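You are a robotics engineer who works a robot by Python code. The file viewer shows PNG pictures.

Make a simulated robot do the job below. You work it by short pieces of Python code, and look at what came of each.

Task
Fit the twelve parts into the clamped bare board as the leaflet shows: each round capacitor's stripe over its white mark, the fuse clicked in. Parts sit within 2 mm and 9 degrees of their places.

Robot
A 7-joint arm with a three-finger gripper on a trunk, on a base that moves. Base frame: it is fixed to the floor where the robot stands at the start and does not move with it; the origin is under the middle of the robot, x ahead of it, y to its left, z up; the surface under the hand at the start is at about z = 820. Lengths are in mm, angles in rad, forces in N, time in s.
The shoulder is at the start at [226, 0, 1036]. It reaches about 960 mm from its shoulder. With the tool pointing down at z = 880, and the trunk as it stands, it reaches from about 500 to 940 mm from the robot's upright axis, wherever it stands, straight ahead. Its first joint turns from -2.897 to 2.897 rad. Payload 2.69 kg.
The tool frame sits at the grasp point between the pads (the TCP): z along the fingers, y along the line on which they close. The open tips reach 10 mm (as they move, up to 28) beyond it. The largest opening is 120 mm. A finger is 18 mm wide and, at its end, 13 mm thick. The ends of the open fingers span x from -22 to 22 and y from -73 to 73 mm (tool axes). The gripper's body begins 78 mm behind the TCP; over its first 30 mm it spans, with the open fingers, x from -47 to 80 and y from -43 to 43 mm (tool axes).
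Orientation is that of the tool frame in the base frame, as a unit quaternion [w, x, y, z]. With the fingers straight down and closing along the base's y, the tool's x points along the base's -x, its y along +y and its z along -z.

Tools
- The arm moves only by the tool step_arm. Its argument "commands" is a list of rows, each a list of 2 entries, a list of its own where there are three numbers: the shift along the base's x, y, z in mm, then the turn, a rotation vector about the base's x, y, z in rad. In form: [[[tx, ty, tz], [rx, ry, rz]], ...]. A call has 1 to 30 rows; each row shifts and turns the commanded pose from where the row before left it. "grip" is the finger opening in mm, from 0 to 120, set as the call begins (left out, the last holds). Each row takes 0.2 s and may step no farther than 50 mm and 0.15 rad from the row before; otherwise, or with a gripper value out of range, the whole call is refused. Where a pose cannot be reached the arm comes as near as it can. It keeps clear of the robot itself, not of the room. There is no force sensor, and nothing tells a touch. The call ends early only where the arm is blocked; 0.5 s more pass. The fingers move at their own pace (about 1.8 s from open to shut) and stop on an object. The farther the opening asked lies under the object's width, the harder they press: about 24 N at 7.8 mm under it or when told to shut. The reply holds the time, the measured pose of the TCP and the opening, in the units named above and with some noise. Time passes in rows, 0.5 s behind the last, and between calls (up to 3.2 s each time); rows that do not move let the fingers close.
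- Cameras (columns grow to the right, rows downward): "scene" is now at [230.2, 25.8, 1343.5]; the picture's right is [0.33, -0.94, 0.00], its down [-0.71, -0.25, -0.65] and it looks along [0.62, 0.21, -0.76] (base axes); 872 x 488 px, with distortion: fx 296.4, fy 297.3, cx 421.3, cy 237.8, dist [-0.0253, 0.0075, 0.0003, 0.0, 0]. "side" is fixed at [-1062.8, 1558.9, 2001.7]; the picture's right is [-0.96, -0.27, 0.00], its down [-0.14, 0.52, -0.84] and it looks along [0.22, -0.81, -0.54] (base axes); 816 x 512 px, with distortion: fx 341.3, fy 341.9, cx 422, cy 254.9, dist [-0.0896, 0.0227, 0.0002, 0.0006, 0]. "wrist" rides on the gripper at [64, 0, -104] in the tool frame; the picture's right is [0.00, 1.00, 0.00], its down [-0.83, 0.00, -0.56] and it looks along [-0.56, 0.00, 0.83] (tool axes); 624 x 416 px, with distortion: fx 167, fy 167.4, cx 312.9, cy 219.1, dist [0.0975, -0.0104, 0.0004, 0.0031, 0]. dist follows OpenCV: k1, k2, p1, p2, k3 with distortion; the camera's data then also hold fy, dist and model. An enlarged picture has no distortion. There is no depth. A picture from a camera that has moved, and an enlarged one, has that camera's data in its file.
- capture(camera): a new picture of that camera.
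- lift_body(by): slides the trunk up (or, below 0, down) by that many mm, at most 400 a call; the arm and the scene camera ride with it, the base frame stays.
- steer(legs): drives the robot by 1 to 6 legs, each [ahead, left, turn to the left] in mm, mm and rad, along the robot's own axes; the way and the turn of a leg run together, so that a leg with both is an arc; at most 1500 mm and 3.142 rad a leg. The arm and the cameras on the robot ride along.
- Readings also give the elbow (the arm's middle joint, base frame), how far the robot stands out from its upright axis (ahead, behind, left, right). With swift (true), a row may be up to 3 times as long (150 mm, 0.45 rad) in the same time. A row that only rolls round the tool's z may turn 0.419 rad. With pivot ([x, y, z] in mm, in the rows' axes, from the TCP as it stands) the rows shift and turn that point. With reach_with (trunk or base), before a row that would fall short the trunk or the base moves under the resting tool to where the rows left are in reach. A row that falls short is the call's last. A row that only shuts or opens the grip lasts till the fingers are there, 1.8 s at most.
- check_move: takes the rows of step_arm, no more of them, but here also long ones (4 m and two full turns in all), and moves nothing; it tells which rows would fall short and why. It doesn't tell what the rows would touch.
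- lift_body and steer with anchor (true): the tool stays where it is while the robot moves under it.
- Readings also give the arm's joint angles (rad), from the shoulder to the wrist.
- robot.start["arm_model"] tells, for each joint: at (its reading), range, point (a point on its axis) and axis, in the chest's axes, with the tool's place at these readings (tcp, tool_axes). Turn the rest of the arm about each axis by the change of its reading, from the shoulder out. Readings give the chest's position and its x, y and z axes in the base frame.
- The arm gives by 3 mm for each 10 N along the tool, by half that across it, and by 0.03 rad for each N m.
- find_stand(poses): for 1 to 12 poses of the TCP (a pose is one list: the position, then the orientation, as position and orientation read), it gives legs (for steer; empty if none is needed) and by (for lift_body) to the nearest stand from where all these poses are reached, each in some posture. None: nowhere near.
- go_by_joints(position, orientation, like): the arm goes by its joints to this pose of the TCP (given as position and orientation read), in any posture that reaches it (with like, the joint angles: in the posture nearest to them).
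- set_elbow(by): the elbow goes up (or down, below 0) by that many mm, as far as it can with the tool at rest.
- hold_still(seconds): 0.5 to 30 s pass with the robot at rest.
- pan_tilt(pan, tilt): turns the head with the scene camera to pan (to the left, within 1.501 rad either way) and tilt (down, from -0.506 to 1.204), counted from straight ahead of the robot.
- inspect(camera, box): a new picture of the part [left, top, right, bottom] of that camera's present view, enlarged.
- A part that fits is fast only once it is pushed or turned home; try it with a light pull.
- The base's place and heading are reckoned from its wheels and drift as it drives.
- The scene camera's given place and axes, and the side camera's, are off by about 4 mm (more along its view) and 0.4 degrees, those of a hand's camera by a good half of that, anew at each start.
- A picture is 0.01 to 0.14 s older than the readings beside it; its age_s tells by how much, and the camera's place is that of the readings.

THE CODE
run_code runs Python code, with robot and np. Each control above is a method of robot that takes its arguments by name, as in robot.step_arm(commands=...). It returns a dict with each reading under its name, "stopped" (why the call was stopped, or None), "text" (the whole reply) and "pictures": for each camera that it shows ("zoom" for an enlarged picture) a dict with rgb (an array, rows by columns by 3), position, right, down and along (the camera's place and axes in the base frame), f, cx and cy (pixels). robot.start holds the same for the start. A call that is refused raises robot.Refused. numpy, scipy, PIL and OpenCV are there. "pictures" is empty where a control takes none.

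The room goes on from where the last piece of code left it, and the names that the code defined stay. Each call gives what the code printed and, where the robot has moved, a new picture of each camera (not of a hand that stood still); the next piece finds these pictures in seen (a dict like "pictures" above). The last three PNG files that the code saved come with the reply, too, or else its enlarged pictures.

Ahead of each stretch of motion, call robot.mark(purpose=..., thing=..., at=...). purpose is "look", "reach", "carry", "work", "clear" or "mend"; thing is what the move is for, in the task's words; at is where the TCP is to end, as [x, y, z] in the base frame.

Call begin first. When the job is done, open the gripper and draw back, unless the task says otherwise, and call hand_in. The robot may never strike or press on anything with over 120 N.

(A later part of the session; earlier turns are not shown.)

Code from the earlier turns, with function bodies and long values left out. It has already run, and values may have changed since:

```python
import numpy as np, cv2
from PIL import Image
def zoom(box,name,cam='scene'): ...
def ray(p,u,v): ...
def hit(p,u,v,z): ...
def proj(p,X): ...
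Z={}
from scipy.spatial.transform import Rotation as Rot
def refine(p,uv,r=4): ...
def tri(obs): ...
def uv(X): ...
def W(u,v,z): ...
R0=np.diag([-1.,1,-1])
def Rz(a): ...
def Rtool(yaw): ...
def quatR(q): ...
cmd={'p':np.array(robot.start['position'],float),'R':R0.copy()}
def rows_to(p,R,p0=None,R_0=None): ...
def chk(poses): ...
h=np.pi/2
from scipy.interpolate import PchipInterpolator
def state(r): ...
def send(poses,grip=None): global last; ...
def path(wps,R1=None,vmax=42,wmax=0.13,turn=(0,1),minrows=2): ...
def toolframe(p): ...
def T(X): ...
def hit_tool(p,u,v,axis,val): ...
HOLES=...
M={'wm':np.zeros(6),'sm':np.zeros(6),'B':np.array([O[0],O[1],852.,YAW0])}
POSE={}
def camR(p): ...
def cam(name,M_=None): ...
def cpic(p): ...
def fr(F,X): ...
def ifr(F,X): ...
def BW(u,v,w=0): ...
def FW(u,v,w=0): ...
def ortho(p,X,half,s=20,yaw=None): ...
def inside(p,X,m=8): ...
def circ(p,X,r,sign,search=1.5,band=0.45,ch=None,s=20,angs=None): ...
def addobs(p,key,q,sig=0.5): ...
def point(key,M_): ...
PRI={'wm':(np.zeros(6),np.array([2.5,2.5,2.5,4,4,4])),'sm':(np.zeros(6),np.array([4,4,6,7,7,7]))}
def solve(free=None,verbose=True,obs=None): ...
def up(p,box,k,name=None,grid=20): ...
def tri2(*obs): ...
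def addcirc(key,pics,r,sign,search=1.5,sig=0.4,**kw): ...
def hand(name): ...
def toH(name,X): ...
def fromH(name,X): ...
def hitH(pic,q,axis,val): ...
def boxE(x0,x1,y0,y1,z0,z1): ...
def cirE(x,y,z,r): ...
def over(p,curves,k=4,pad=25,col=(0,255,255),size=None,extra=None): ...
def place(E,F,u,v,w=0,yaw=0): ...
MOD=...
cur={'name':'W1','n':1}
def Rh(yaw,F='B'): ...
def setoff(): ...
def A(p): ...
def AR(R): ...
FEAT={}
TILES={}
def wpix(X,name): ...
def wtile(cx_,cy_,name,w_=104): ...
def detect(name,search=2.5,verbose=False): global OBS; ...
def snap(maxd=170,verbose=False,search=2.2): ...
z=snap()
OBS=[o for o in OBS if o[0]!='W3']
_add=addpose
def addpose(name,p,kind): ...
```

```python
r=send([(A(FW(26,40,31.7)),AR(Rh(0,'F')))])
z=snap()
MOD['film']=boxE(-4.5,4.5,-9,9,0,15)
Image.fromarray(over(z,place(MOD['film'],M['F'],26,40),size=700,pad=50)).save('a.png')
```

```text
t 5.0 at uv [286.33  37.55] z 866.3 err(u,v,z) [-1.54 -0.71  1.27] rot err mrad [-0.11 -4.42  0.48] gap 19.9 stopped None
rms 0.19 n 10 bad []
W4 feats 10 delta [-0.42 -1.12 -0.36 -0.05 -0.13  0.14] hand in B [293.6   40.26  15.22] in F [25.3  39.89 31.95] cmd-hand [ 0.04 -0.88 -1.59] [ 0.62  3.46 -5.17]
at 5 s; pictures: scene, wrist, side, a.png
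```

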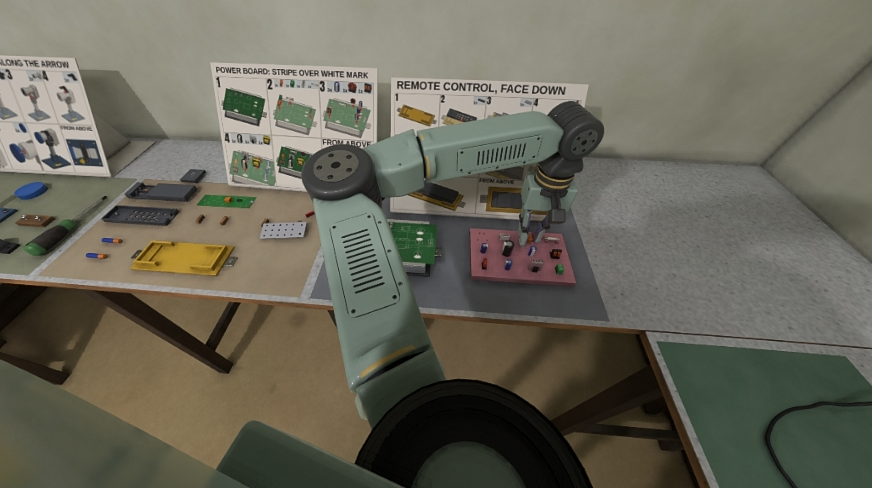

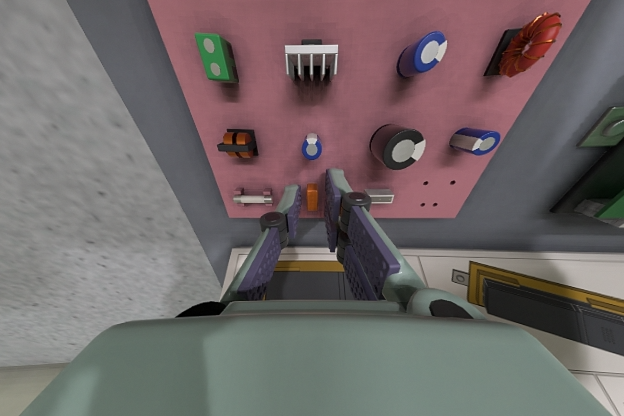

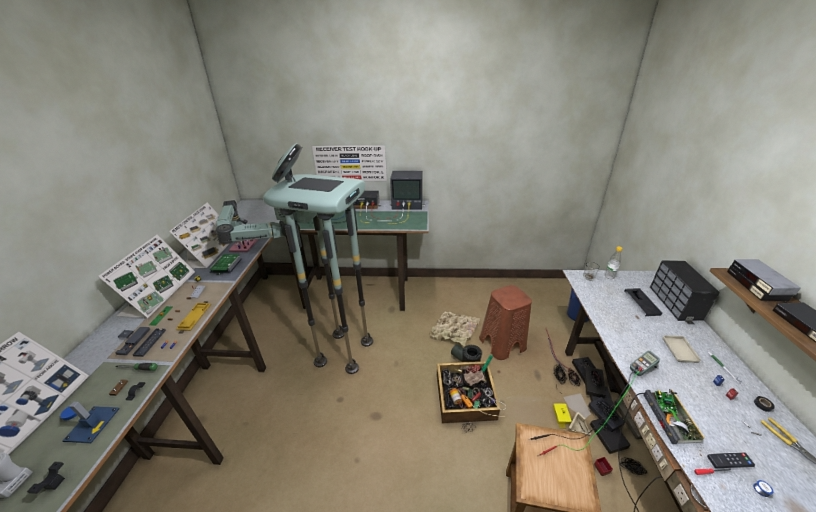

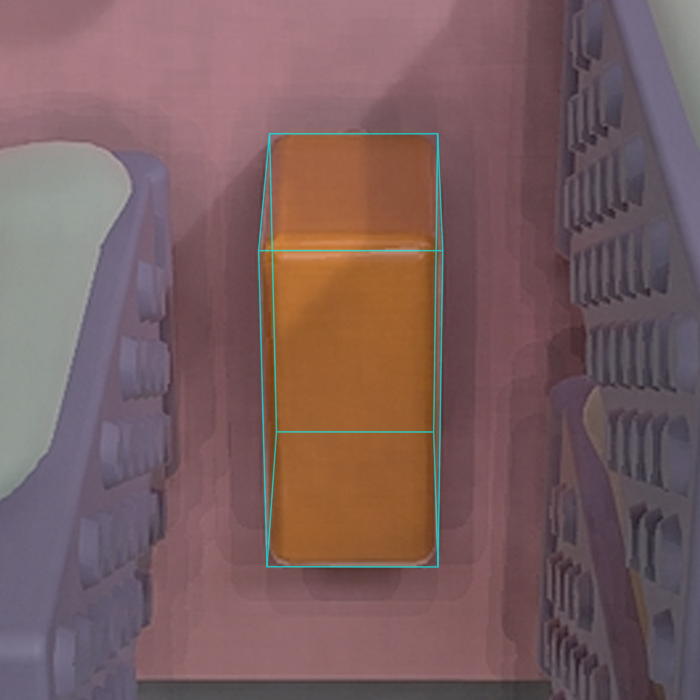

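```python
zpre=z
def grip(g): return send([(cmd['p'],cmd['R'])],grip=g)
r=grip(0)
z=snap()
Image.fromarray(over(z,place(MOD['film'],M['F'],26,40),size=700,pad=50)).save('a.png')
```

```text
t 5.8 at uv [286.53  37.5 ] z 866.3 err(u,v,z) [-1.35 -0.76  1.27] rot err mrad [-0.11 -4.42  0.48] gap 9.1 stopped None
rms 0.2 n 10 bad []
W5 feats 10 delta [-0.31 -1.18 -0.26 -0.12 -0.22  0.11] hand in B [293.69  40.22  15.12] in F [25.39 39.85 31.84] cmd-hand [ 0.06 -0.77 -1.49] [ 0.57  3.56 -4.96]
at 6 s; pictures: scene, wrist, side, a.png
```

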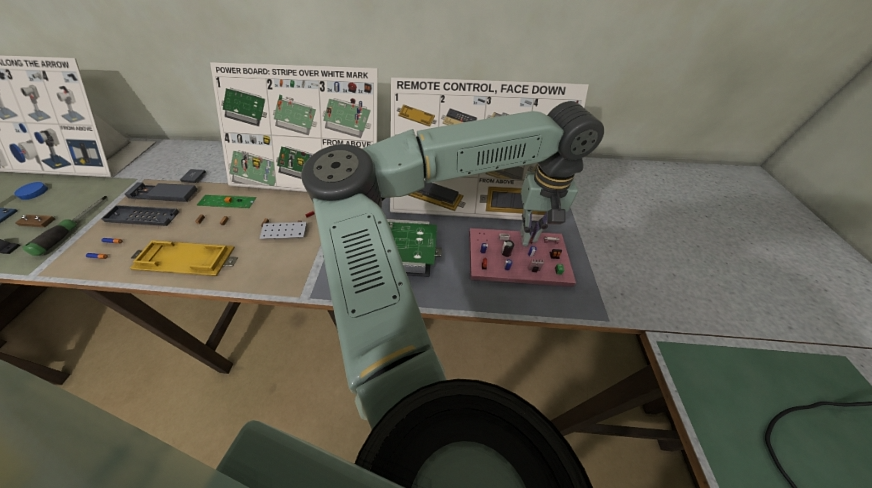

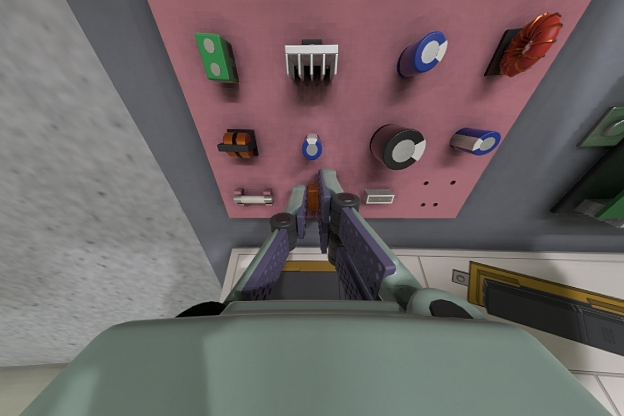

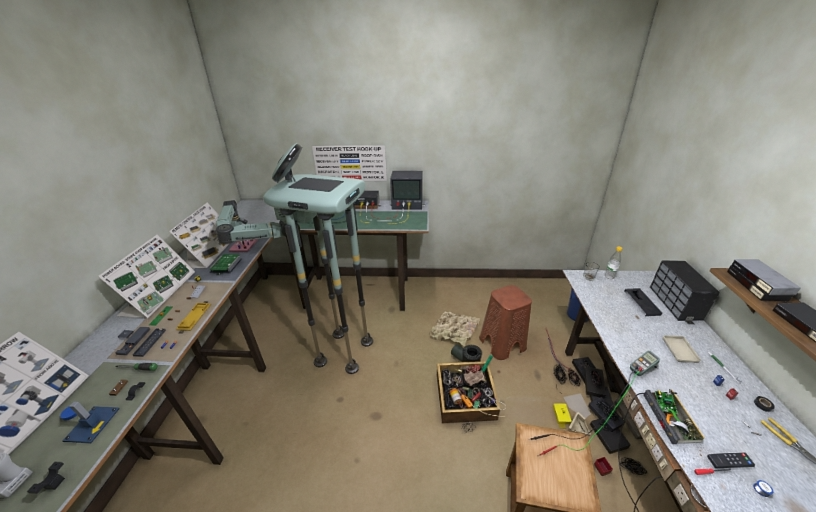

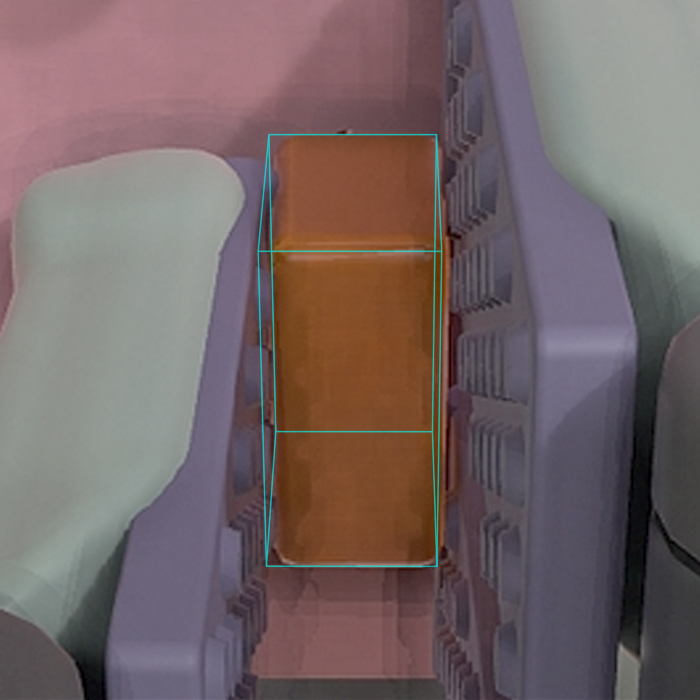

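```python
HELD={}
def sethold(name,F,u,v,w=0,yaw=0):
    p,R=hand(name); HELD['p']=(fr(F,[u,v,w])-p)@R; HELD['R']=R.T@Rz(F[3]+yaw)
    print('held',HELD['p'],Rot.from_matrix(HELD['R']).as_euler('xyz',degrees=True))
def heldE(E,name):
    p,R=hand(name); return [p+(e@HELD['R'].T+HELD['p'])@R.T for e in E]
def heldpose(name=None,F='B'):
    p,R=hand(name or cur['name']); X=p+R@HELD['p']; Rp=Rz(M[F][3]).T@R@HELD['R']
    return ifr(M[F],X),Rot.from_matrix(Rp).as_euler('xyz',degrees=True)
def handfor(u,v,w,yaw=0,F='B'):
    Rp=Rz(M[F][3]+yaw); R=Rp@HELD['R'].T; return fr(M[F],[u,v,w])-R@HELD['p'],R
def up_to(z,p=None):
    p=np.array(cmd['p'] if p is None else p,float).copy(); p[2]=z; return p
def lerp(a,b,t,z): q=np.array(a)*(1-t)+np.array(b)*t; q[2]=z; return q
def travel(p1,R1,ztop,rise=20,drop=15,vmax=45):
    """straight up, over, straight down, with rounded corners"""
    p0=cmd['p'].copy(); p1=np.array(p1,float); L=np.linalg.norm((p1-p0)[:2]); k=min(0.4,25/max(L,1))
    z0=min(p0[2]+rise,ztop-4); z1=min(p1[2]+drop,ztop-4)
    mid=path_from(up_to(z0,p0),[lerp(p0,p1,k,ztop),lerp(p0,p1,1-k,ztop),up_to(z1,p1)],R1,vmax)
    return [(up_to(p0[2]+0.4*(z0-p0[2]),p0),cmd['R']),(up_to(z0,p0),cmd['R'])]+mid+[(p1,R1)]
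def path_from(p0,wps,R1,vmax):
    P=np.array([p0]+wps); R_0=cmd['R']
    d=np.r_[0,np.cumsum(np.linalg.norm(np.diff(P,axis=0),axis=1)+1e-6)]; f=PchipInterpolator(d/d[-1],P,axis=0)
    rv=Rot.from_matrix(R1@R_0.T).as_rotvec()
    for n in range(3,27):
        t=np.arange(n+1)/n; s=0.45*t+0.55*(3*t**2-2*t**3); Q=f(s)
        if np.linalg.norm(np.diff(Q,axis=0),axis=1).max()<=vmax and np.linalg.norm(rv)/n<=0.14: break
    return [(Q[i],Rot.from_rotvec(rv*t[i]).as_matrix()@R_0) for i in range(1,n+1)]
sethold('W5',M['F'],25.5,40)
zheld=z
p1,R1=handfor(*M['g_film'],14)
robot.mark(purpose='carry',thing='orange film capacitor',at=handfor(*M['g_film'],0)[0].tolist())
r=send(travel(A(p1),AR(R1),925))
z=snap(verbose=True); print(heldpose())
def holesE(k): return [e for o_ in HOLES[k] for e in place(cirE(*o_,0,1.1),M['B'],*M['g_'+k])]
Image.fromarray(over(z,heldE(MOD['film'],cur['name']),size=700,pad=60,extra=holesE('film'))).save('a.png')
```

```text
held [-0.07  0.11 31.84] [179.87  -0.38 -89.92]
t 9.5 at uv [-76.74  -4.19] z 896.4 err(u,v,z) [-0.39  0.07  0.65] rot err mrad [-0.11 -4.43 -2.22] gap 9.1 stopped None
('h', 'term', 0) [1.23 0.02 1.   3.81] [ 0.01 -0.02] True
('h', 'term', 1) [1.22 0.02 1.   3.58] [ 0.   -0.02] True
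('h', 'film', 0) [1.08 0.23 0.46 0.08] [0.7  0.17] False
('h', 'film', 1) [1.25 0.02 1.   6.34] [-0.  0.] True
('h', 'choke', 0) [1.25 0.02 1.   6.31] [-0.01  0.  ] True
('h', 'choke', 1) [1.25 0.03 1.   6.38] [-0.01  0.01] True
('h', 'choke', 2) [1.25 0.02 1.   6.46] [-0.01  0.  ] True
('h', 'choke', 3) [1.25 0.02 1.   6.37] [-0.01  0.01] True
('h', 'sink', 0) [1.22 0.01 1.   6.64] [ 0.   -0.01] True
('h', 'sink', 1) [1.22 0.02 1.   6.73] [ 0.   -0.01] True
('h', 'sink', 2) [1.22 0.02 1.   6.62] [ 0.01 -0.01] True
('h', 'big', 0) [1.22 0.02 1.   6.54] [0.   0.01] True
('h', 'big', 1) [1.21 0.02 1.   6.4 ] [-0.    0.01] True
('h', 'tor', 0) [1.22 0.02 1.   6.37] [ 0.01 -0.02] True
('h', 'tor', 1) [1.22 0.02 1.   6.55] [-0. -0.] True
('h', 'trafo', 0) [1.22 0.02 1.   6.3 ] [-0.  0.] True
('h', 'trafo', 1) [1.22 0.02 1.   7.32] [0. 0.] True
('h', 'trafo', 2) [1.21 0.02 1.   6.85] [0. 0.] True
('h', 'trafo', 3) [1.22 0.02 1.   7.5 ] [ 0.01 -0.  ] True
('h', 'c1', 0) [1.25 0.02 1.   6.82] [-0. -0.] True
('h', 'c1', 1) [1.26 0.02 1.   6.96] [-0.01 -0.  ] True
('h', 'c2', 0) [1.26 0.02 1.   7.25] [0. 0.] True
('h', 'c2', 1) [1.26 0.02 1.   7.47] [-0. -0.] True
('h', 'c3', 0) [1.26 0.02 1.   7.75] [ 0.01 -0.  ] True
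('h', 'c3', 1) [1.26 0.02 1.   7.7 ] [ 0.01 -0.  ] True
('h', 'conn', 0) [1.24 0.02 1.   7.39] [0.01 0.  ] True
('h', 'conn', 1) [1.21 0.02 1.   7.55] [0. 0.] True
('h', 'conn', 2) [1.25 0.03 1.   7.75] [-0.  0.] True
rms 0.17 n 27 bad []
W6 feats 27 delta [-0.12 -0.03  1.06  0.88  2.62 -0.14] hand in B [-69.78  -1.58  45.23] in F [-338.05   -2.21   61.96] cmd-hand [-0.22  0.01 -0.87] [ 0.57  3.08 -4.87]
(array([-69.68,  -1.45,  13.38]), array([-0.03,  0.01, -0.  ]))
at 9 s; pictures: scene, wrist, side, a.png
```

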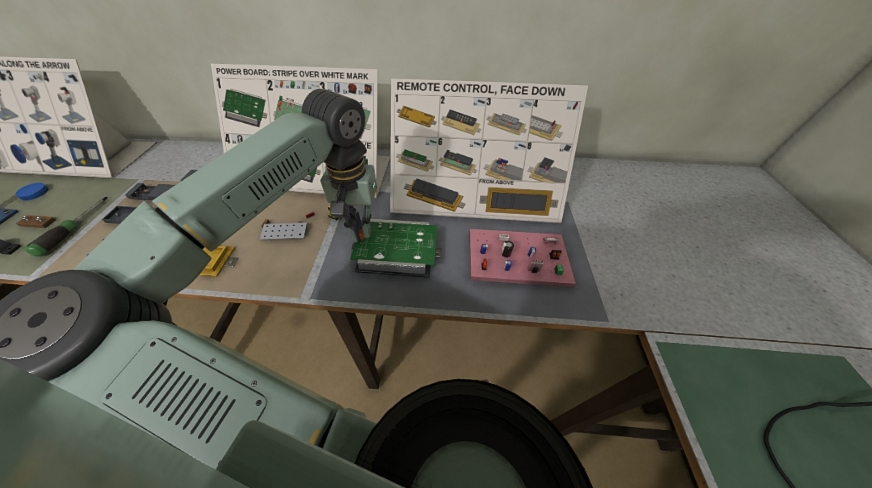

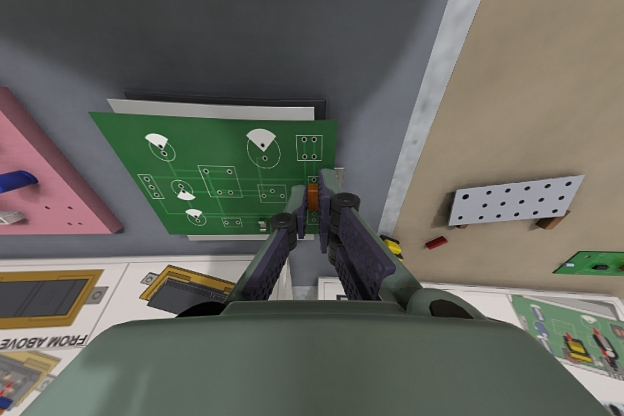

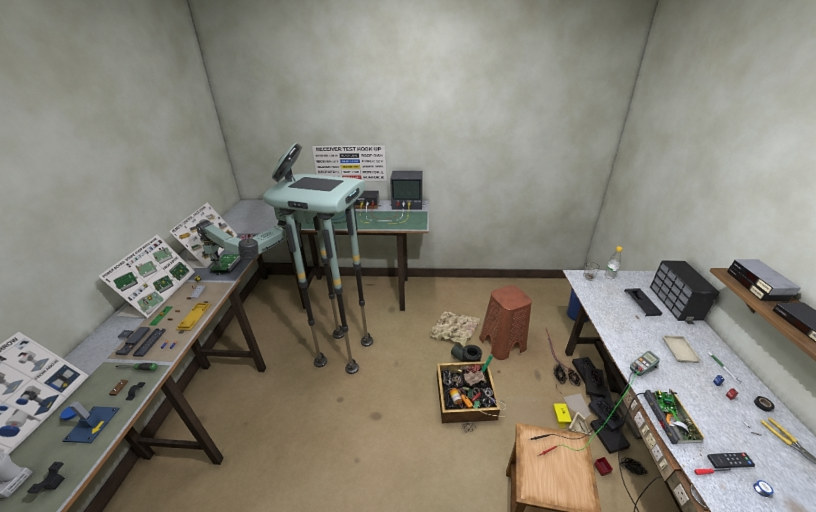

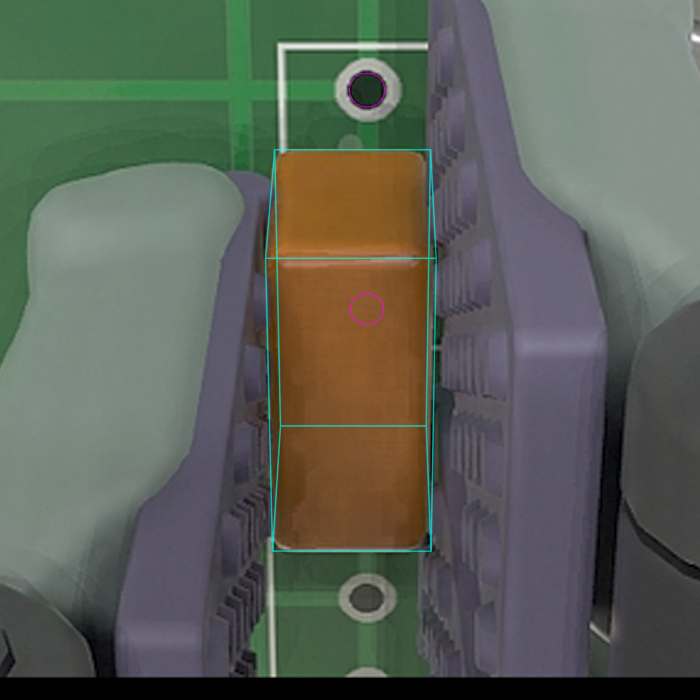

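```python
for k in FEAT:
    if k[0]=='h': FEAT[k]['r']=1.23
def spix(X,name='S0'):
    c,R=cam(name); x=(np.array(X)-c)@R; S=seen['scene']
    q,_=cv2.projectPoints(x[None],np.zeros(3),np.zeros(3),np.array([[296.4,0,421.3],[0,297.3,237.8],[0,0,1]]),np.array([-0.0253,0.0075,0.0003,0,0])); return q.ravel()
def ssnap(X,fit=True):
    q=spix(X); name='S%d'%cur['n']
    z=zoom([int(q[0]-72),int(q[1]-40),int(q[0]+72),int(q[1]+40)],None); z['pose']=name; addpose(name,z,'s'); TILES[name]=[z]
    if fit:
        global OBS
        OBS=[o for o in OBS if o[0]!=name]; n=0
        for key,f in FEAT.items():
            Xp=point(key,M)
            if not inside(z,Xp,12): continue
            c=circ(z,Xp,f['r'],f['sign'],1.2,ch=f['ch'],band=0.6)
            if c is not None and c[3]>0.7 and abs(c[1]-f['r'])<0.25 and c[4]>0.8: addobs(z,key,proj(cpic(z),c[0]),0.3); n+=1
        if n>=2: solve(['d_'+name],obs=[o for o in OBS if o[0]==name])
        print(name,n,M['d_'+name])
    return z
zs=ssnap(BW(-50,0,10)); solve(); setoff(); print({k:M[k] for k in ('wm','sm','B','F')})
sethold('W5',M['F'],25.5,40); print(heldpose())
def pinsE(k,L=5): return [np.array([(*o_,0),(*o_,-L)],float) for o_ in HOLES[k]]
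Image.fromarray(np.hstack([over(zs,heldE(MOD['film']+pinsE('film'),cur['name']),size=650,pad=30,extra=holesE('film')),over(z,heldE(MOD['film']+pinsE('film'),cur['name']),size=650,pad=20,extra=holesE('film'))])).save('a.png')
```

```text
rms 0.19 n 25 bad []
S6 25 [-0.   -0.04 -0.12 -0.01  0.04  0.08]
rms 0.34 n 158 bad []
{'wm': array([ 0.54,  0.74,  0.31,  0.43, -0.18,  2.64]), 'sm': array([ -0.58,   1.55,  -1.67,   0.42, -10.23,  -3.43]), 'B': array([600.36, 221.84, 851.6 ,  -1.31]), 'F': array([668.71, -37.6 , 834.86,  -1.32])}
held [-0.18  0.56 31.96] [179.87  -0.4  -90.01]
(array([-69.67,  -1.45,  13.42]), array([-0.03, -0.01, -0.  ]))
at 9 s; pictures: a.png
```

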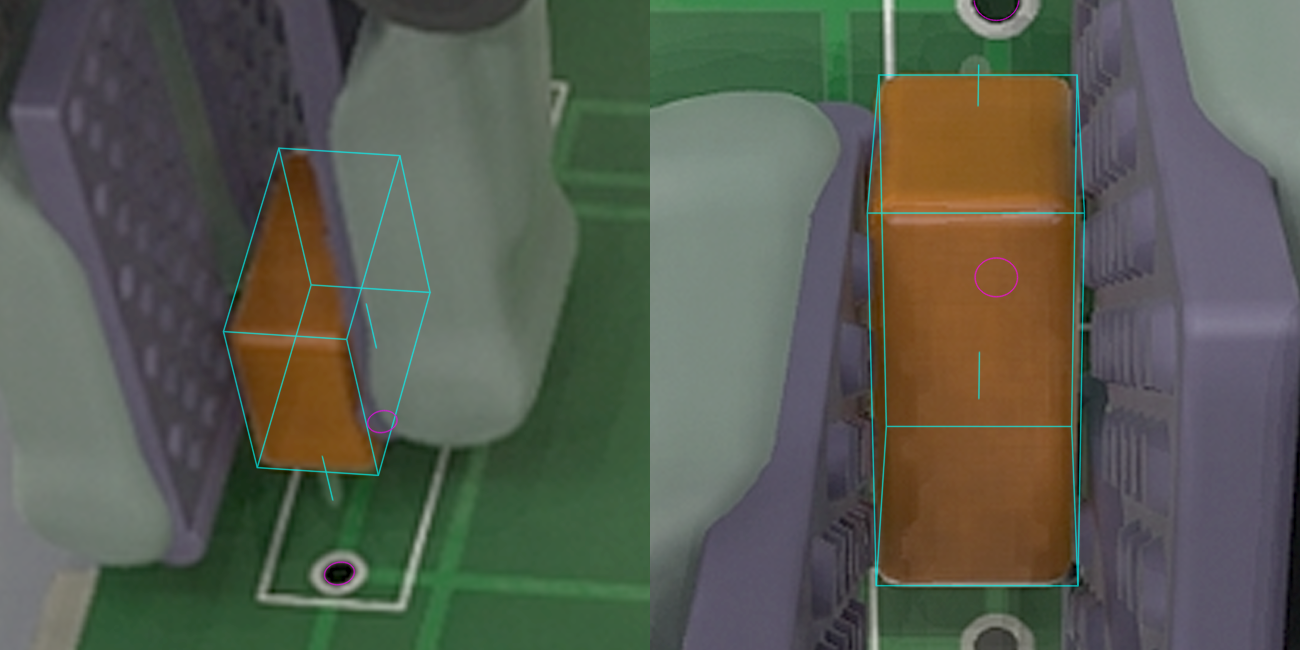

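```python
PRI['wm']=(M['wm'].copy(),np.full(6,.01))
fq=[hitH(Z['w1_f'],q,2,27)[:2] for q in [(232,203),(236,323),(383,110),(378,241),(375,288)]]; print(fq)
FC=np.array([np.mean([(fq[0][0]+fq[1][0])/2,(fq[3][0]+fq[4][0])/2]),(np.mean([fq[0][1],fq[1][1]])+np.mean([fq[2][1],fq[3][1],fq[4][1]]))/2,0]); print(FC)
sethold('W5',M['F'],25.65,40)
def toplace(k,w,du=0,dv=0,yaw=0,rot=False):
    p1,R1=handfor(M['g_'+k][0]+du,M['g_'+k][1]+dv,w,yaw)
    if not rot:
        p1=BW(M['g_'+k][0]+du,M['g_'+k][1]+dv,w)-hand(cur['name'])[1]@HELD['p']; return A(p1),cmd['R']
    return A(p1),AR(R1)
def rep(k):
    X,e=heldpose(); print('part off place (u,v,w)',X-[*M['g_'+k],0],'angles',e)
p1,R1=toplace('film',6.3)
r=send([(lerp(cmd['p'],p1,1,(cmd['p'][2]+p1[2])/2),R1),(p1,R1)])
z=snap(maxd=110); rep('film')
Image.fromarray(over(z,heldE(MOD['film']+pinsE('film'),cur['name']),size=650,pad=30,extra=holesE('film'))).save('a.png')
```

```text
[array([ 9.8 , -9.65]), array([-9.06, -9.88]), array([22.63, 10.68]), array([ 4.06, 10.72]), array([-3.33, 10.56])]
[0.37 0.45 0.  ]
held [-0.18  0.41 31.96] [179.87  -0.4  -90.01]
t 10.2 at uv [-78.1   -5.08] z 889.5 err(u,v,z) [-0.78 -0.76  0.86] rot err mrad [-0.11 -4.42 -0.24] gap 9.1 stopped None
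rms 0.19 n 24 bad []
W7 feats 24 delta [ 0.18 -0.05 -0.54 -0.79  0.62 -0.09] hand in B [-70.67  -2.17  38.91] in F [-338.96   -2.78   55.65] cmd-hand [ 0.47 -0.32 -1.88] [ 0.85  2.84 -5.08]
part off place (u,v,w) [-0.36 -0.44  6.95] angles [-0.04  0.01  0.01]
at 10 s; pictures: scene, wrist, side, a.png
```

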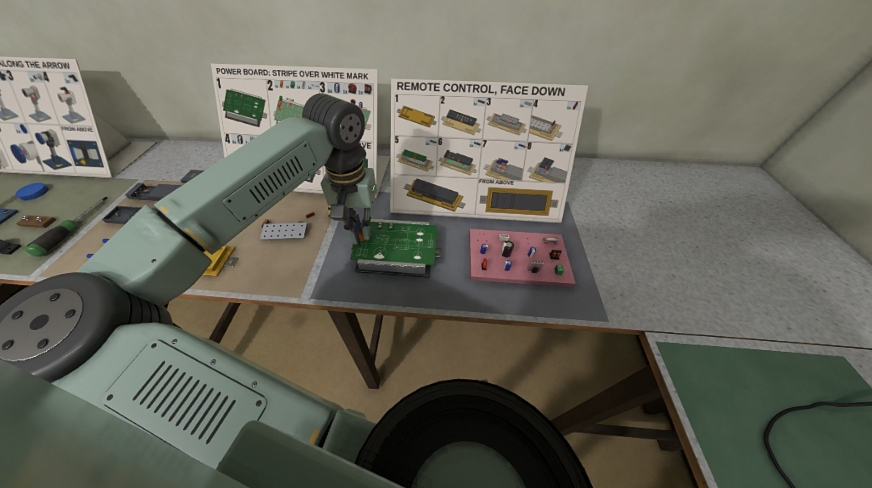

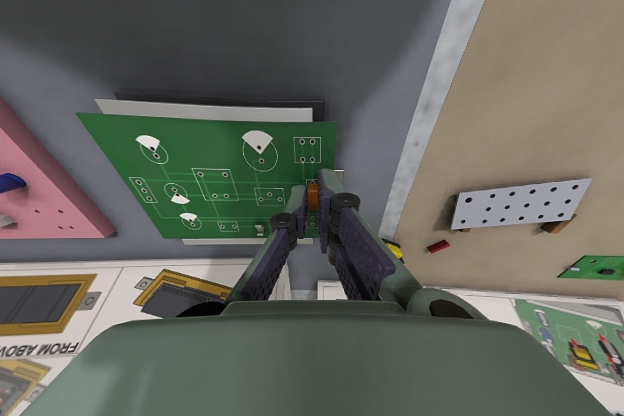

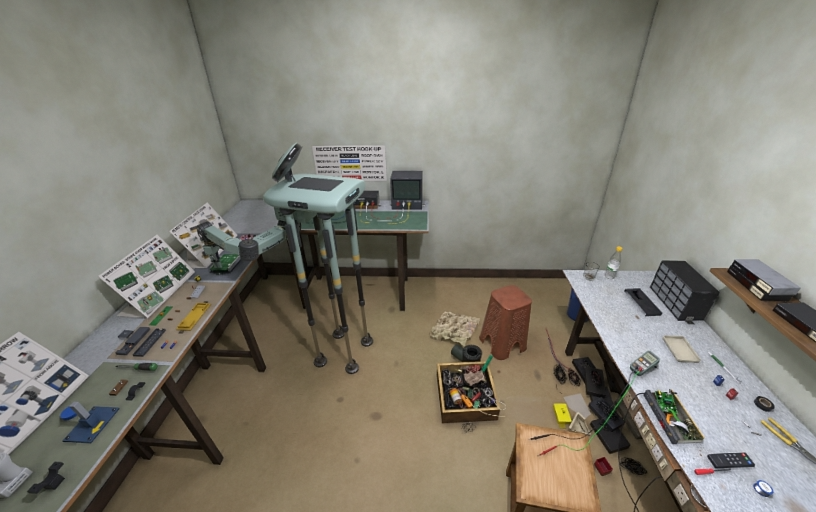

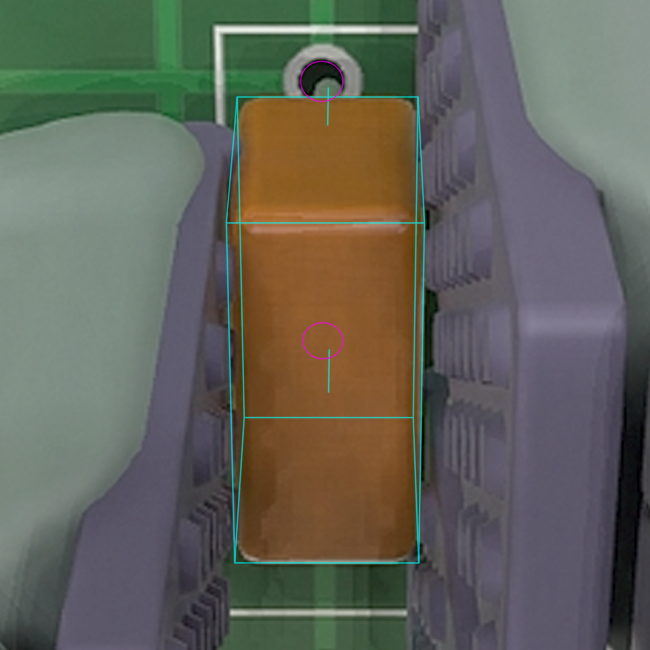

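```python
robot.mark(purpose='work',thing='orange film capacitor',at=handfor(*M['g_film'],0)[0].tolist())
r=send([toplace('film',w) for w in (5.5,3,0.8,-1)])
z=snap(maxd=110); rep('film')
Image.fromarray(over(z,heldE(MOD['film']+pinsE('film'),cur['name']),size=650,pad=30,extra=holesE('film'))).save('a.png')
```

```text
t 11.3 at uv [-77.23  -5.3 ] z 882.8 err(u,v,z) [-0.27 -1.43  2.11] rot err mrad [-2.84  1.29  1.73] gap 9.1 stopped None
rms 0.16 n 22 bad []
W8 feats 22 delta [-0.53  0.08 -0.86  0.67  0.8  -1.62] hand in B [-70.81  -1.1   31.71] in F [-339.1    -1.71   48.45] cmd-hand [-0.01 -0.96 -2.62] [ 1.59  0.74 -4.89]
part off place (u,v,w) [-0.49  0.56 -0.25] angles [-0.17 -0.   -0.  ]
at 11 s; pictures: scene, wrist, side, a.png
```

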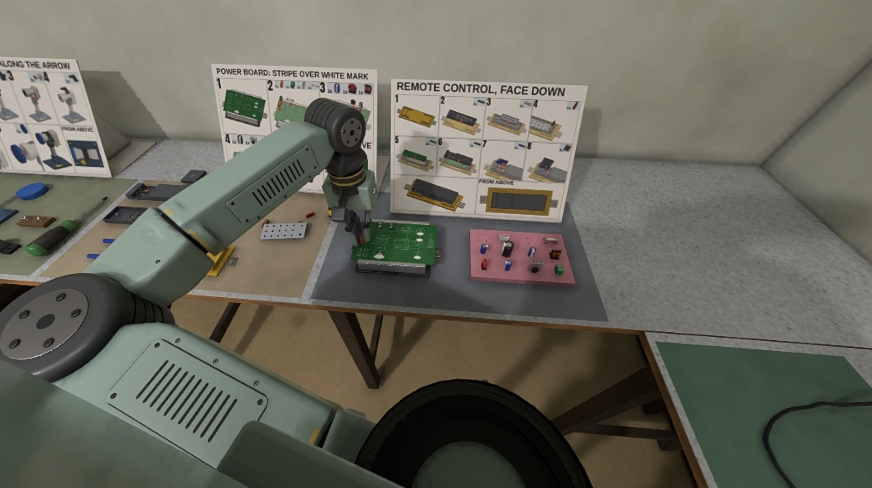

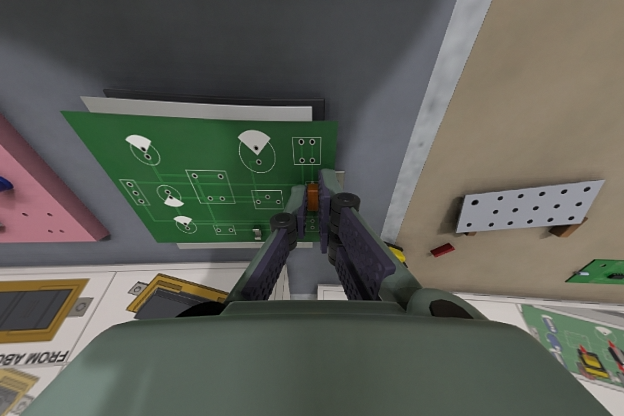

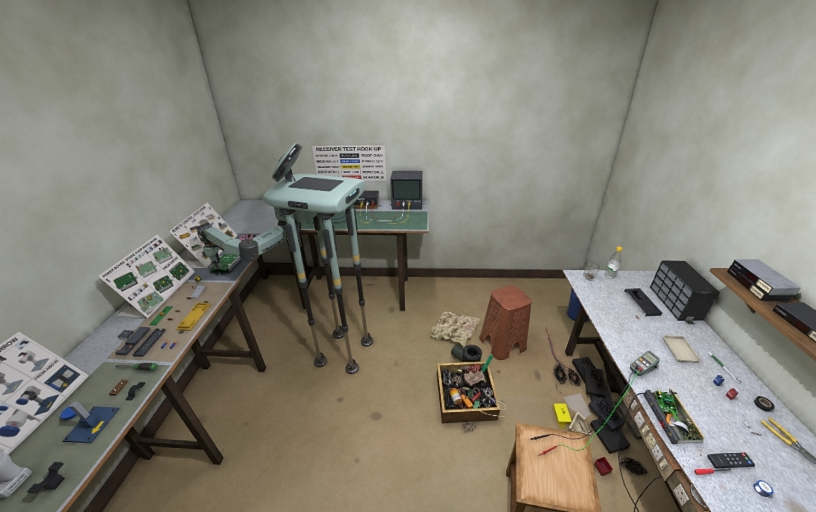

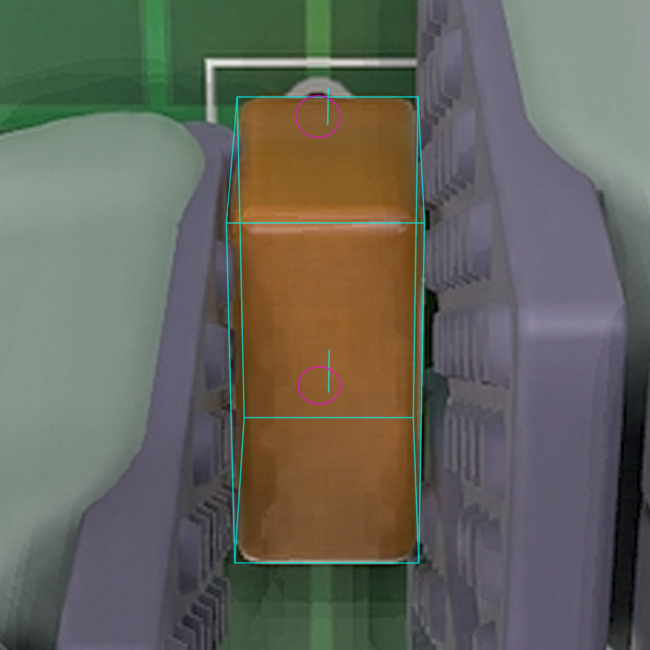

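```python
def dz(d): return (cmd['p']+[0,0,d],cmd['R'])
r=send([dz(-2),dz(-3.5)])
z=snap(maxd=110); rep('film')
r=send([dz(3.5),dz(6.5)])
z=snap(maxd=110); rep('film')
Image.fromarray(over(z,heldE(MOD['film']+pinsE('film'),cur['name']),size=650,pad=30,extra=holesE('film'))).save('a.png')
```

```text
t 11.9 at uv [-77.26  -5.4 ] z 882.8 err(u,v,z) [-0.29 -1.53  5.61] rot err mrad [ 0.14 -6.4   1.75] gap 9.1 stopped None
rms 0.18 n 22 bad []
W9 feats 22 delta [-0.78 -0.19 -0.43 -0.37  1.95 -0.1 ] hand in B [-70.79  -1.24  31.68] in F [-339.08   -1.85   48.42] cmd-hand [ 0.12 -0.91 -6.09] [-0.08  4.56 -5.02]
part off place (u,v,w) [-0.49  0.55 -0.29] angles [0.06 0.04 0.  ]
t 12.7 at uv [-78.26  -3.69] z 883.5 err(u,v,z) [-1.3   0.18 -0.19] rot err mrad [-0.11 -4.41  1.75] gap 9.1 stopped None
rms 0.16 n 22 bad []
W10 feats 22 delta [ 0.65  0.35 -0.13 -1.64 -1.29 -2.28] hand in B [-70.78  -1.24  33.73] in F [-339.07   -1.85   50.47] cmd-hand [ 0.12 -0.89 -1.64] [ 0.48  3.3  -5.18]
part off place (u,v,w) [-0.47  0.51  1.77] angles [-0.01  0.02  0.01]
at 13 s; pictures: scene, wrist, side, a.png
```

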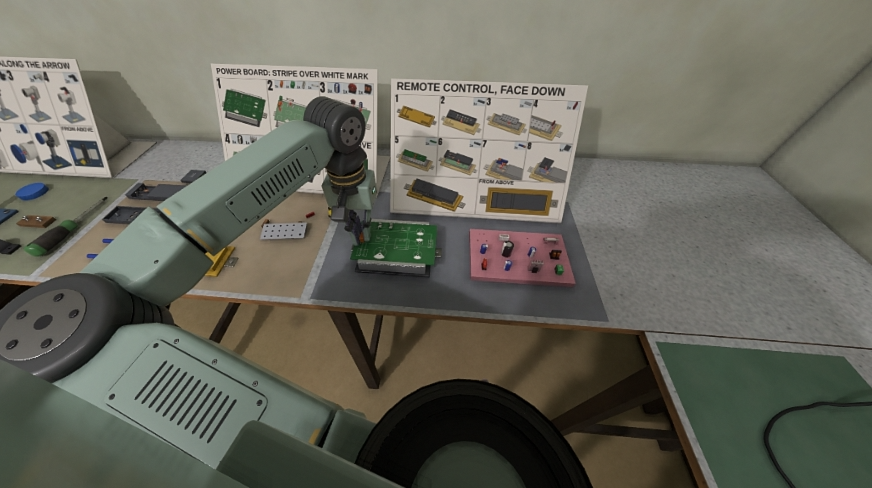

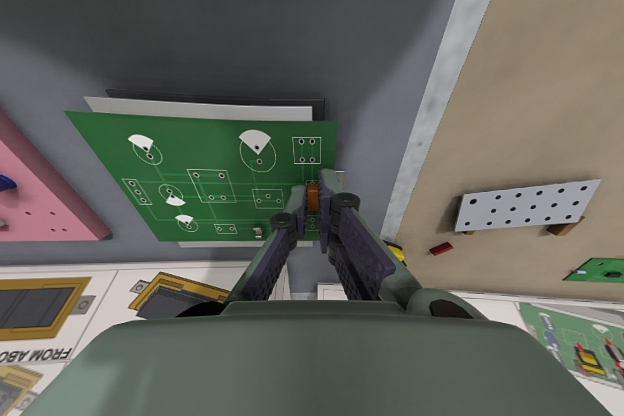

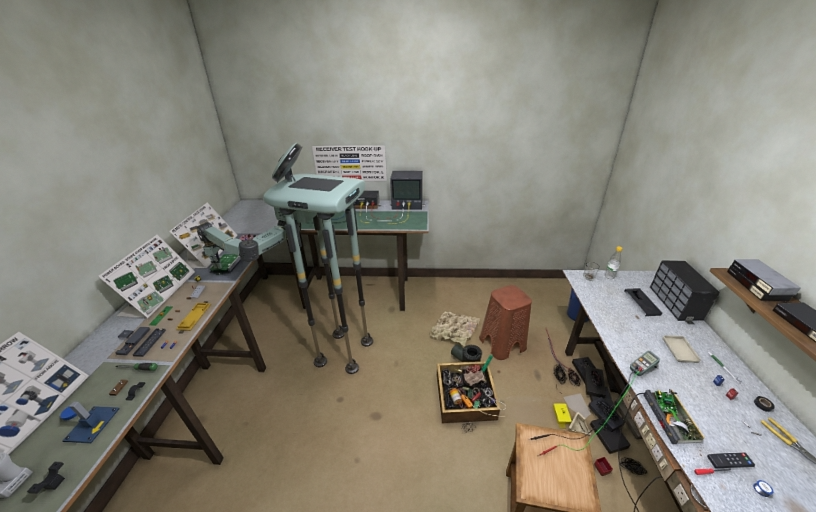

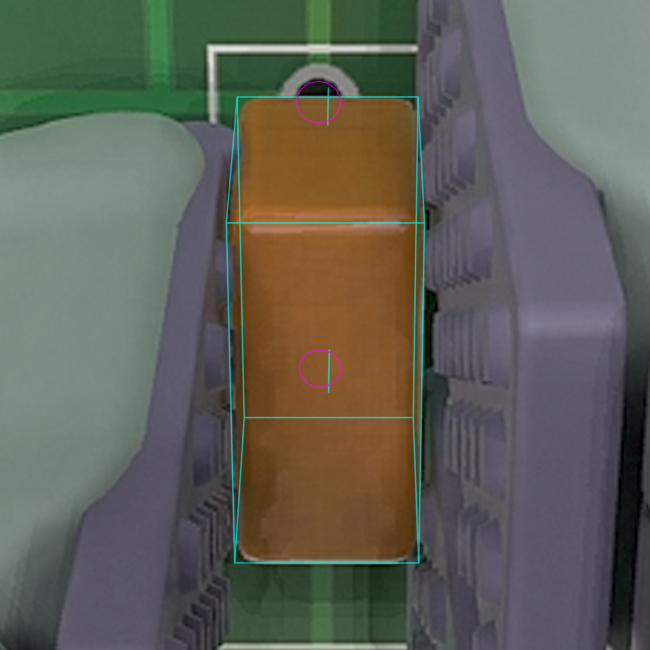

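```python
robot.mark(purpose='mend',thing='orange film capacitor',at=handfor(*M['g_film'],0)[0].tolist())
r=send([dz(3.5),toplace('film',8)])
z=snap(maxd=110); rep('film')
r=send([toplace('film',w) for w in (5.5,2.5,0.6)])
z=snap(maxd=110); rep('film')
Image.fromarray(over(z,heldE(MOD['film']+pinsE('film'),cur['name']),size=650,pad=30,extra=holesE('film'))).save('a.png')
```

```text
t 13.6 at uv [-77.27  -4.26] z 890.5 err(u,v,z) [-0.78  0.12  0.58] rot err mrad [-0.11 -4.41  1.75] gap 9.1 stopped None
rms 0.1 n 24 bad []
W11 feats 24 delta [-0.2   0.68  0.4   0.51  0.35 -2.37] hand in B [-70.63  -1.35  39.71] in F [-338.93   -1.96   56.45] cmd-hand [-0.18 -1.31 -1.39] [ 1.09  3.89 -4.99]
part off place (u,v,w) [-0.31  0.41  7.74] angles [ 0.01 -0.02  0.  ]
t 14.6 at uv [-79.17  -4.8 ] z 884.2 err(u,v,z) [-2.99 -0.02  1.42] rot err mrad [-0.11 -4.41  1.75] gap 9.1 stopped None
rms 0.13 n 23 bad []
W12 feats 23 delta [-0.62 -0.01 -0.7  -1.14  1.53 -2.29] hand in B [-70.47  -1.25  33.23] in F [-338.76   -1.86   49.97] cmd-hand [-0.64 -1.58 -2.06] [ 0.61  3.76 -5.1 ]
part off place (u,v,w) [-0.16  0.51  1.27] angles [0.01 0.01 0.01]
at 15 s; pictures: scene, wrist, side, a.png
```

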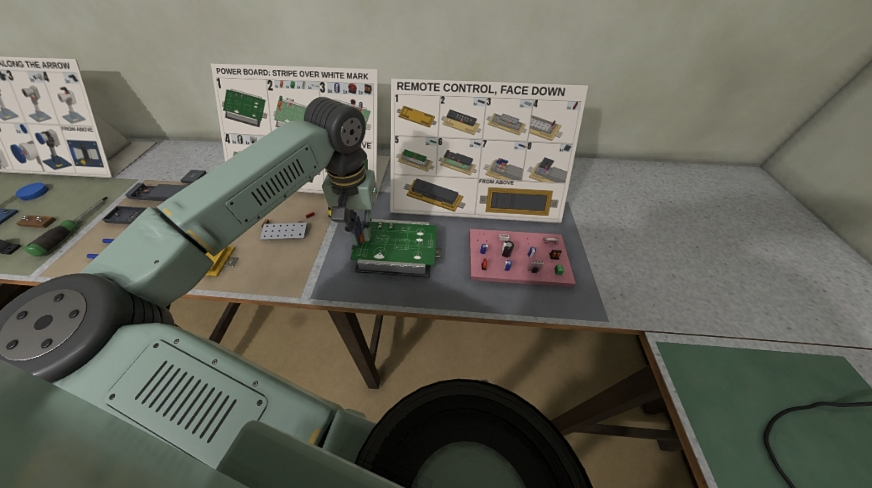

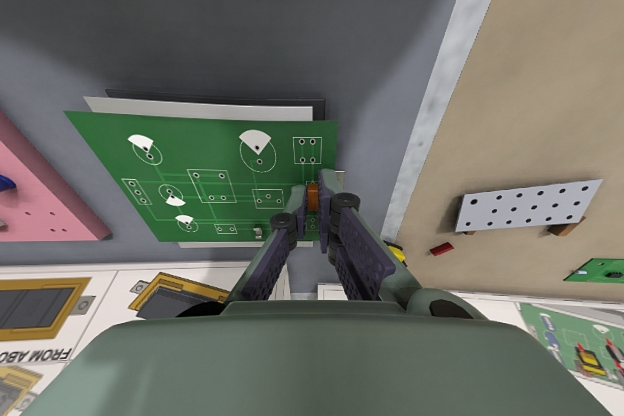

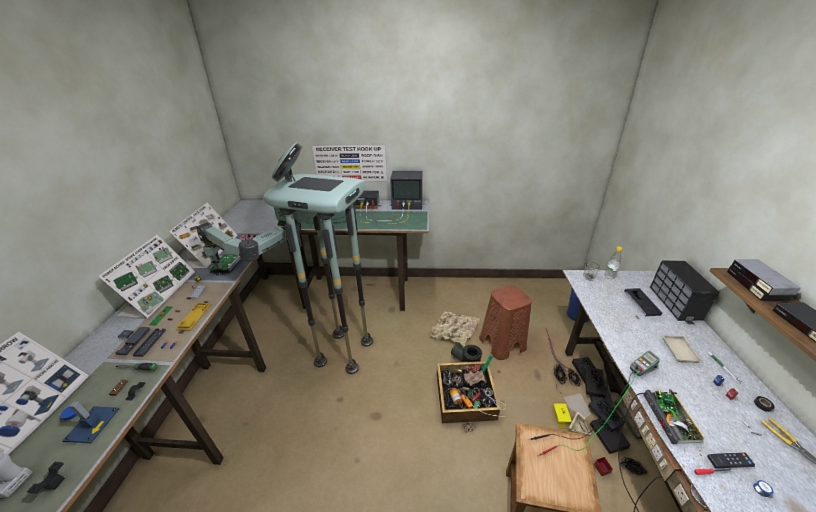

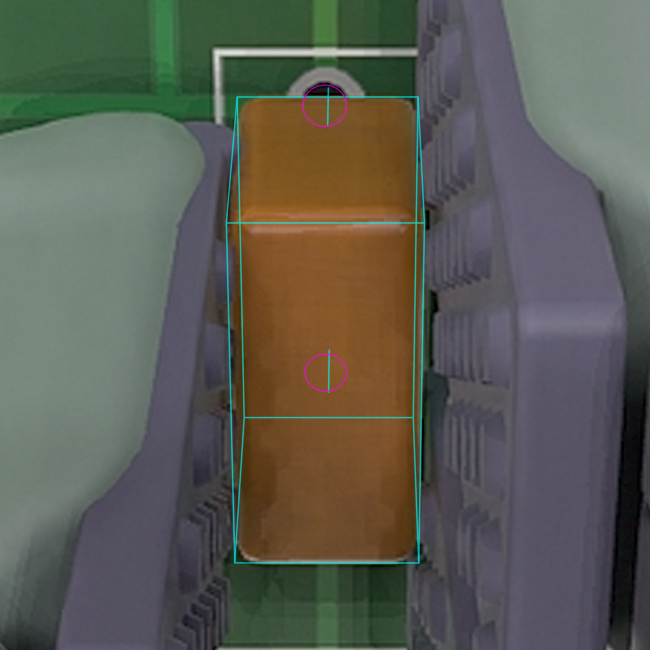

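```python
robot.mark(purpose='work',thing='orange film capacitor',at=handfor(*M['g_film'],0)[0].tolist())
zc=cmd['p'][2]-1.54
r=send([toplace('film',w,dv=-0.2) for w in (0,-2.5,-5)])
z=snap(maxd=110); rep('film')
r=send([(up_to(zc-1.5),cmd['R']),(up_to(zc+1.2),cmd['R'])])
z=snap(maxd=110); rep('film')
Image.fromarray(over(z,heldE(MOD['film']+pinsE('film'),cur['name']),size=650,pad=30,extra=holesE('film'))).save('a.png')
```

```text
t 15.3 at uv [-77.94  -5.64] z 881.7 err(u,v,z) [-1.91 -0.14  5.19] rot err mrad [ 1.88 -4.16  1.75] gap 9.1 stopped None
rms 0.14 n 23 bad []
W13 feats 23 delta [-0.52  0.11 -0.42 -1.05 -1.09 -0.87] hand in B [-70.38  -2.09  31.67] in F [-338.68   -2.7    48.41] cmd-hand [-0.5  -1.62 -6.76] [-2.16  4.73 -6.04]
part off place (u,v,w) [-0.15 -0.28 -0.3 ] angles [0.1  0.15 0.06]
t 16.2 at uv [-77.55  -5.32] z 882.5 err(u,v,z) [-1.52  0.17  0.06] rot err mrad [ 0.14 -6.4   1.75] gap 9.1 stopped None
rms 0.15 n 22 bad []
W14 feats 22 delta [ 0.35  0.63 -1.09 -1.51  0.2   0.48] hand in B [-69.88  -2.38  32.01] in F [-338.18   -2.98   48.75] cmd-hand [-0.35 -1.06 -1.18] [-0.51  6.73 -5.34]
part off place (u,v,w) [ 0.42 -0.51  0.05] angles [0.19 0.03 0.02]
at 16 s; pictures: scene, wrist, side, a.png
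```

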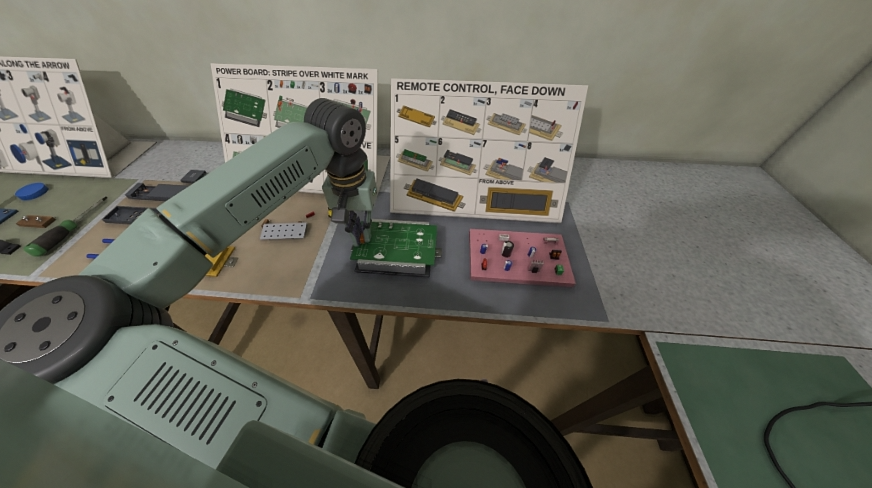

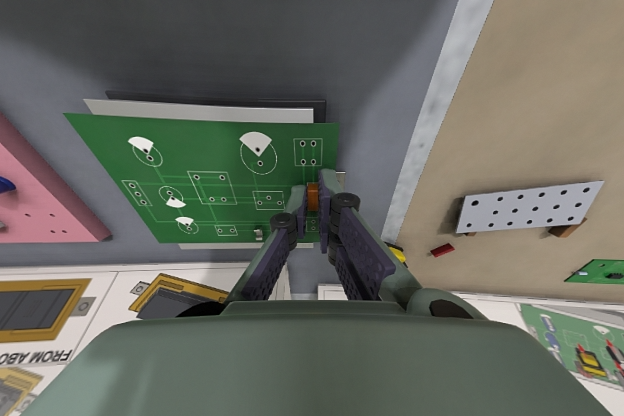

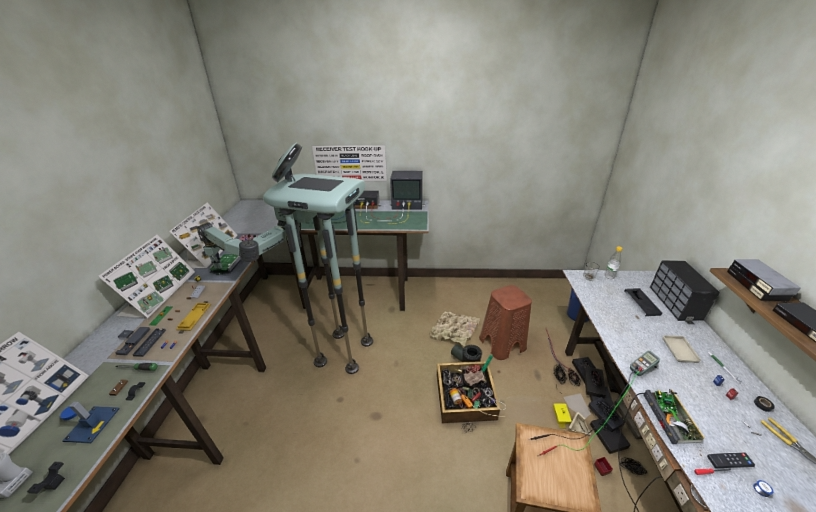

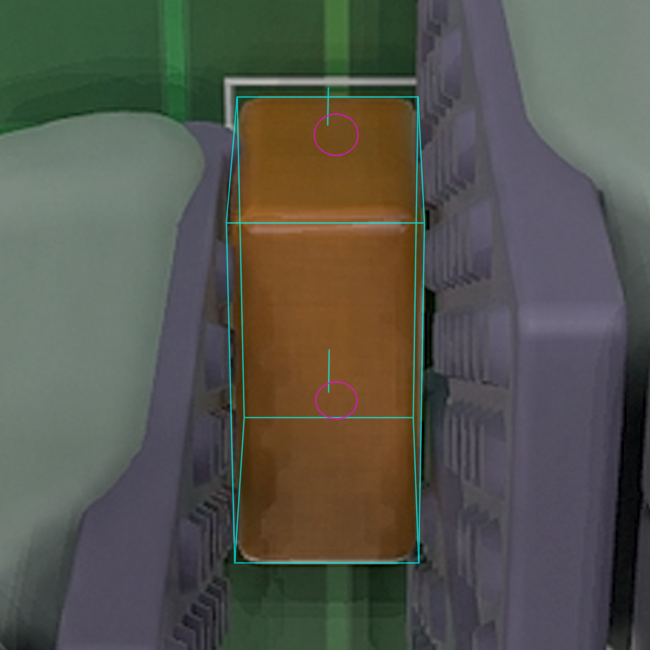

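```python
DP0=np.array([0,-0.6,-1.6]); DR0=Rot.from_rotvec([0,0.002,-0.005]).as_matrix()
def A0(p): return np.array(p)+DP0
def grasppose(u,v,w,yaw=0,F='F',dx=0,dy=0):
    R=Rh(yaw,F); return fr(M[F],[u,v,w])-R@(FC+[dx,dy,0]),R
def foamholes(k,u,v,yaw=0):
    M['s_'+k]=np.array([u,v],float); PRI['s_'+k]=(M['s_'+k].copy(),np.array([.05,.05]))
    for o_ in HOLES[k]:
        q=(Rz(yaw)@[*o_,0])[:2].round(2); FEAT[('f','s_'+k,(float(q[0]),float(q[1])))]=dict(r=1.77,sign=1,ch=(1,0,0))
def done(k):
    for i in range(len(HOLES[k])): FEAT.pop(('h',k,i),None)
done('film'); foamholes('film',26,40)
robot.mark(purpose='clear',thing='orange film capacitor',at=(cmd['p']+[0,0,20]).tolist())
r=send([dz(-0.6)],grip=22)
p1,R1=grasppose(76,-40,32)
robot.mark(purpose='reach',thing='green terminal block',at=p1.tolist())
r=send(travel(A0(p1),DR0@R1,925,rise=20,drop=22))
z=snap(verbose=True)
def part_in_hand(u,v,F='F'): print('slot in hand axes, from finger centre',toH(cur['name'],fr(M[F],[u,v,0]))-FC)
part_in_hand(76,-40)
zs=ssnap(BW(-50,0,10))
Image.fromarray(over(z,place(MOD['term'],M['F'],76,-40),size=650,pad=40)).save('a.png')
Image.fromarray(over(zs,place(MOD['film'],M['B'],*M['g_film']),size=650,pad=40)).save('b.png')
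```

```text
t 16.9 at uv [-77.68  -6.63] z 881.8 err(u,v,z) [-1.65 -1.14 -0.04] rot err mrad [-5.08  3.02 -0.26] gap 22.2 stopped None
t 21.0 at uv [337.59 -39.93] z 866.5 err(u,v,z) [-0.75  0.62  1.24] rot err mrad [-0.5   1.97  2.19] gap 22.2 stopped None
('f', 'ft', (10, -10)) [2.07 0.25 0.33 0.56] [0.13 0.57] False
('f3', 'big') [5.96 0.05 0.96 6.49] [0.02 0.01] True
('f3', 'cc') [3.52 0.04 0.93 5.15] [-0.01 -0.01] True
('f3', 'cb') [3.48 0.2  0.5  0.07] [0.68 0.27] False
('f3', 't0') [2.35 0.02 1.   4.74] [-0.01  0.  ] True
('f3', 't1') [2.35 0.03 1.   3.87] [ 0.01 -0.  ] True
('f', 's_film', (0.0, 7.5)) [1.85 0.22 0.51 0.07] [-0.06  0.47] False
('f', 's_film', (0.0, -7.5)) [1.83 0.2  0.53 0.11] [-0.42 -0.81] False
rms 0.19 n 4 bad []
W15 feats 4 delta [ 0.57  0.39 -0.69 -0.3   2.06 -0.51] hand in B [344.52 -37.05  15.39] in F [ 76.24 -37.42  32.13] cmd-hand [-2.09 -1.36 -1.73] [ 0.84 -4.11 -5.8 ]
slot in hand axes, from finger centre [ 2.01 -0.22 32.15]
rms 0.1 n 5 bad []
S15 5 [ 0.03 -0.    0.    0.    0.04 -0.  ]
at 21 s; pictures: scene, wrist, side, a.png, b.png
```

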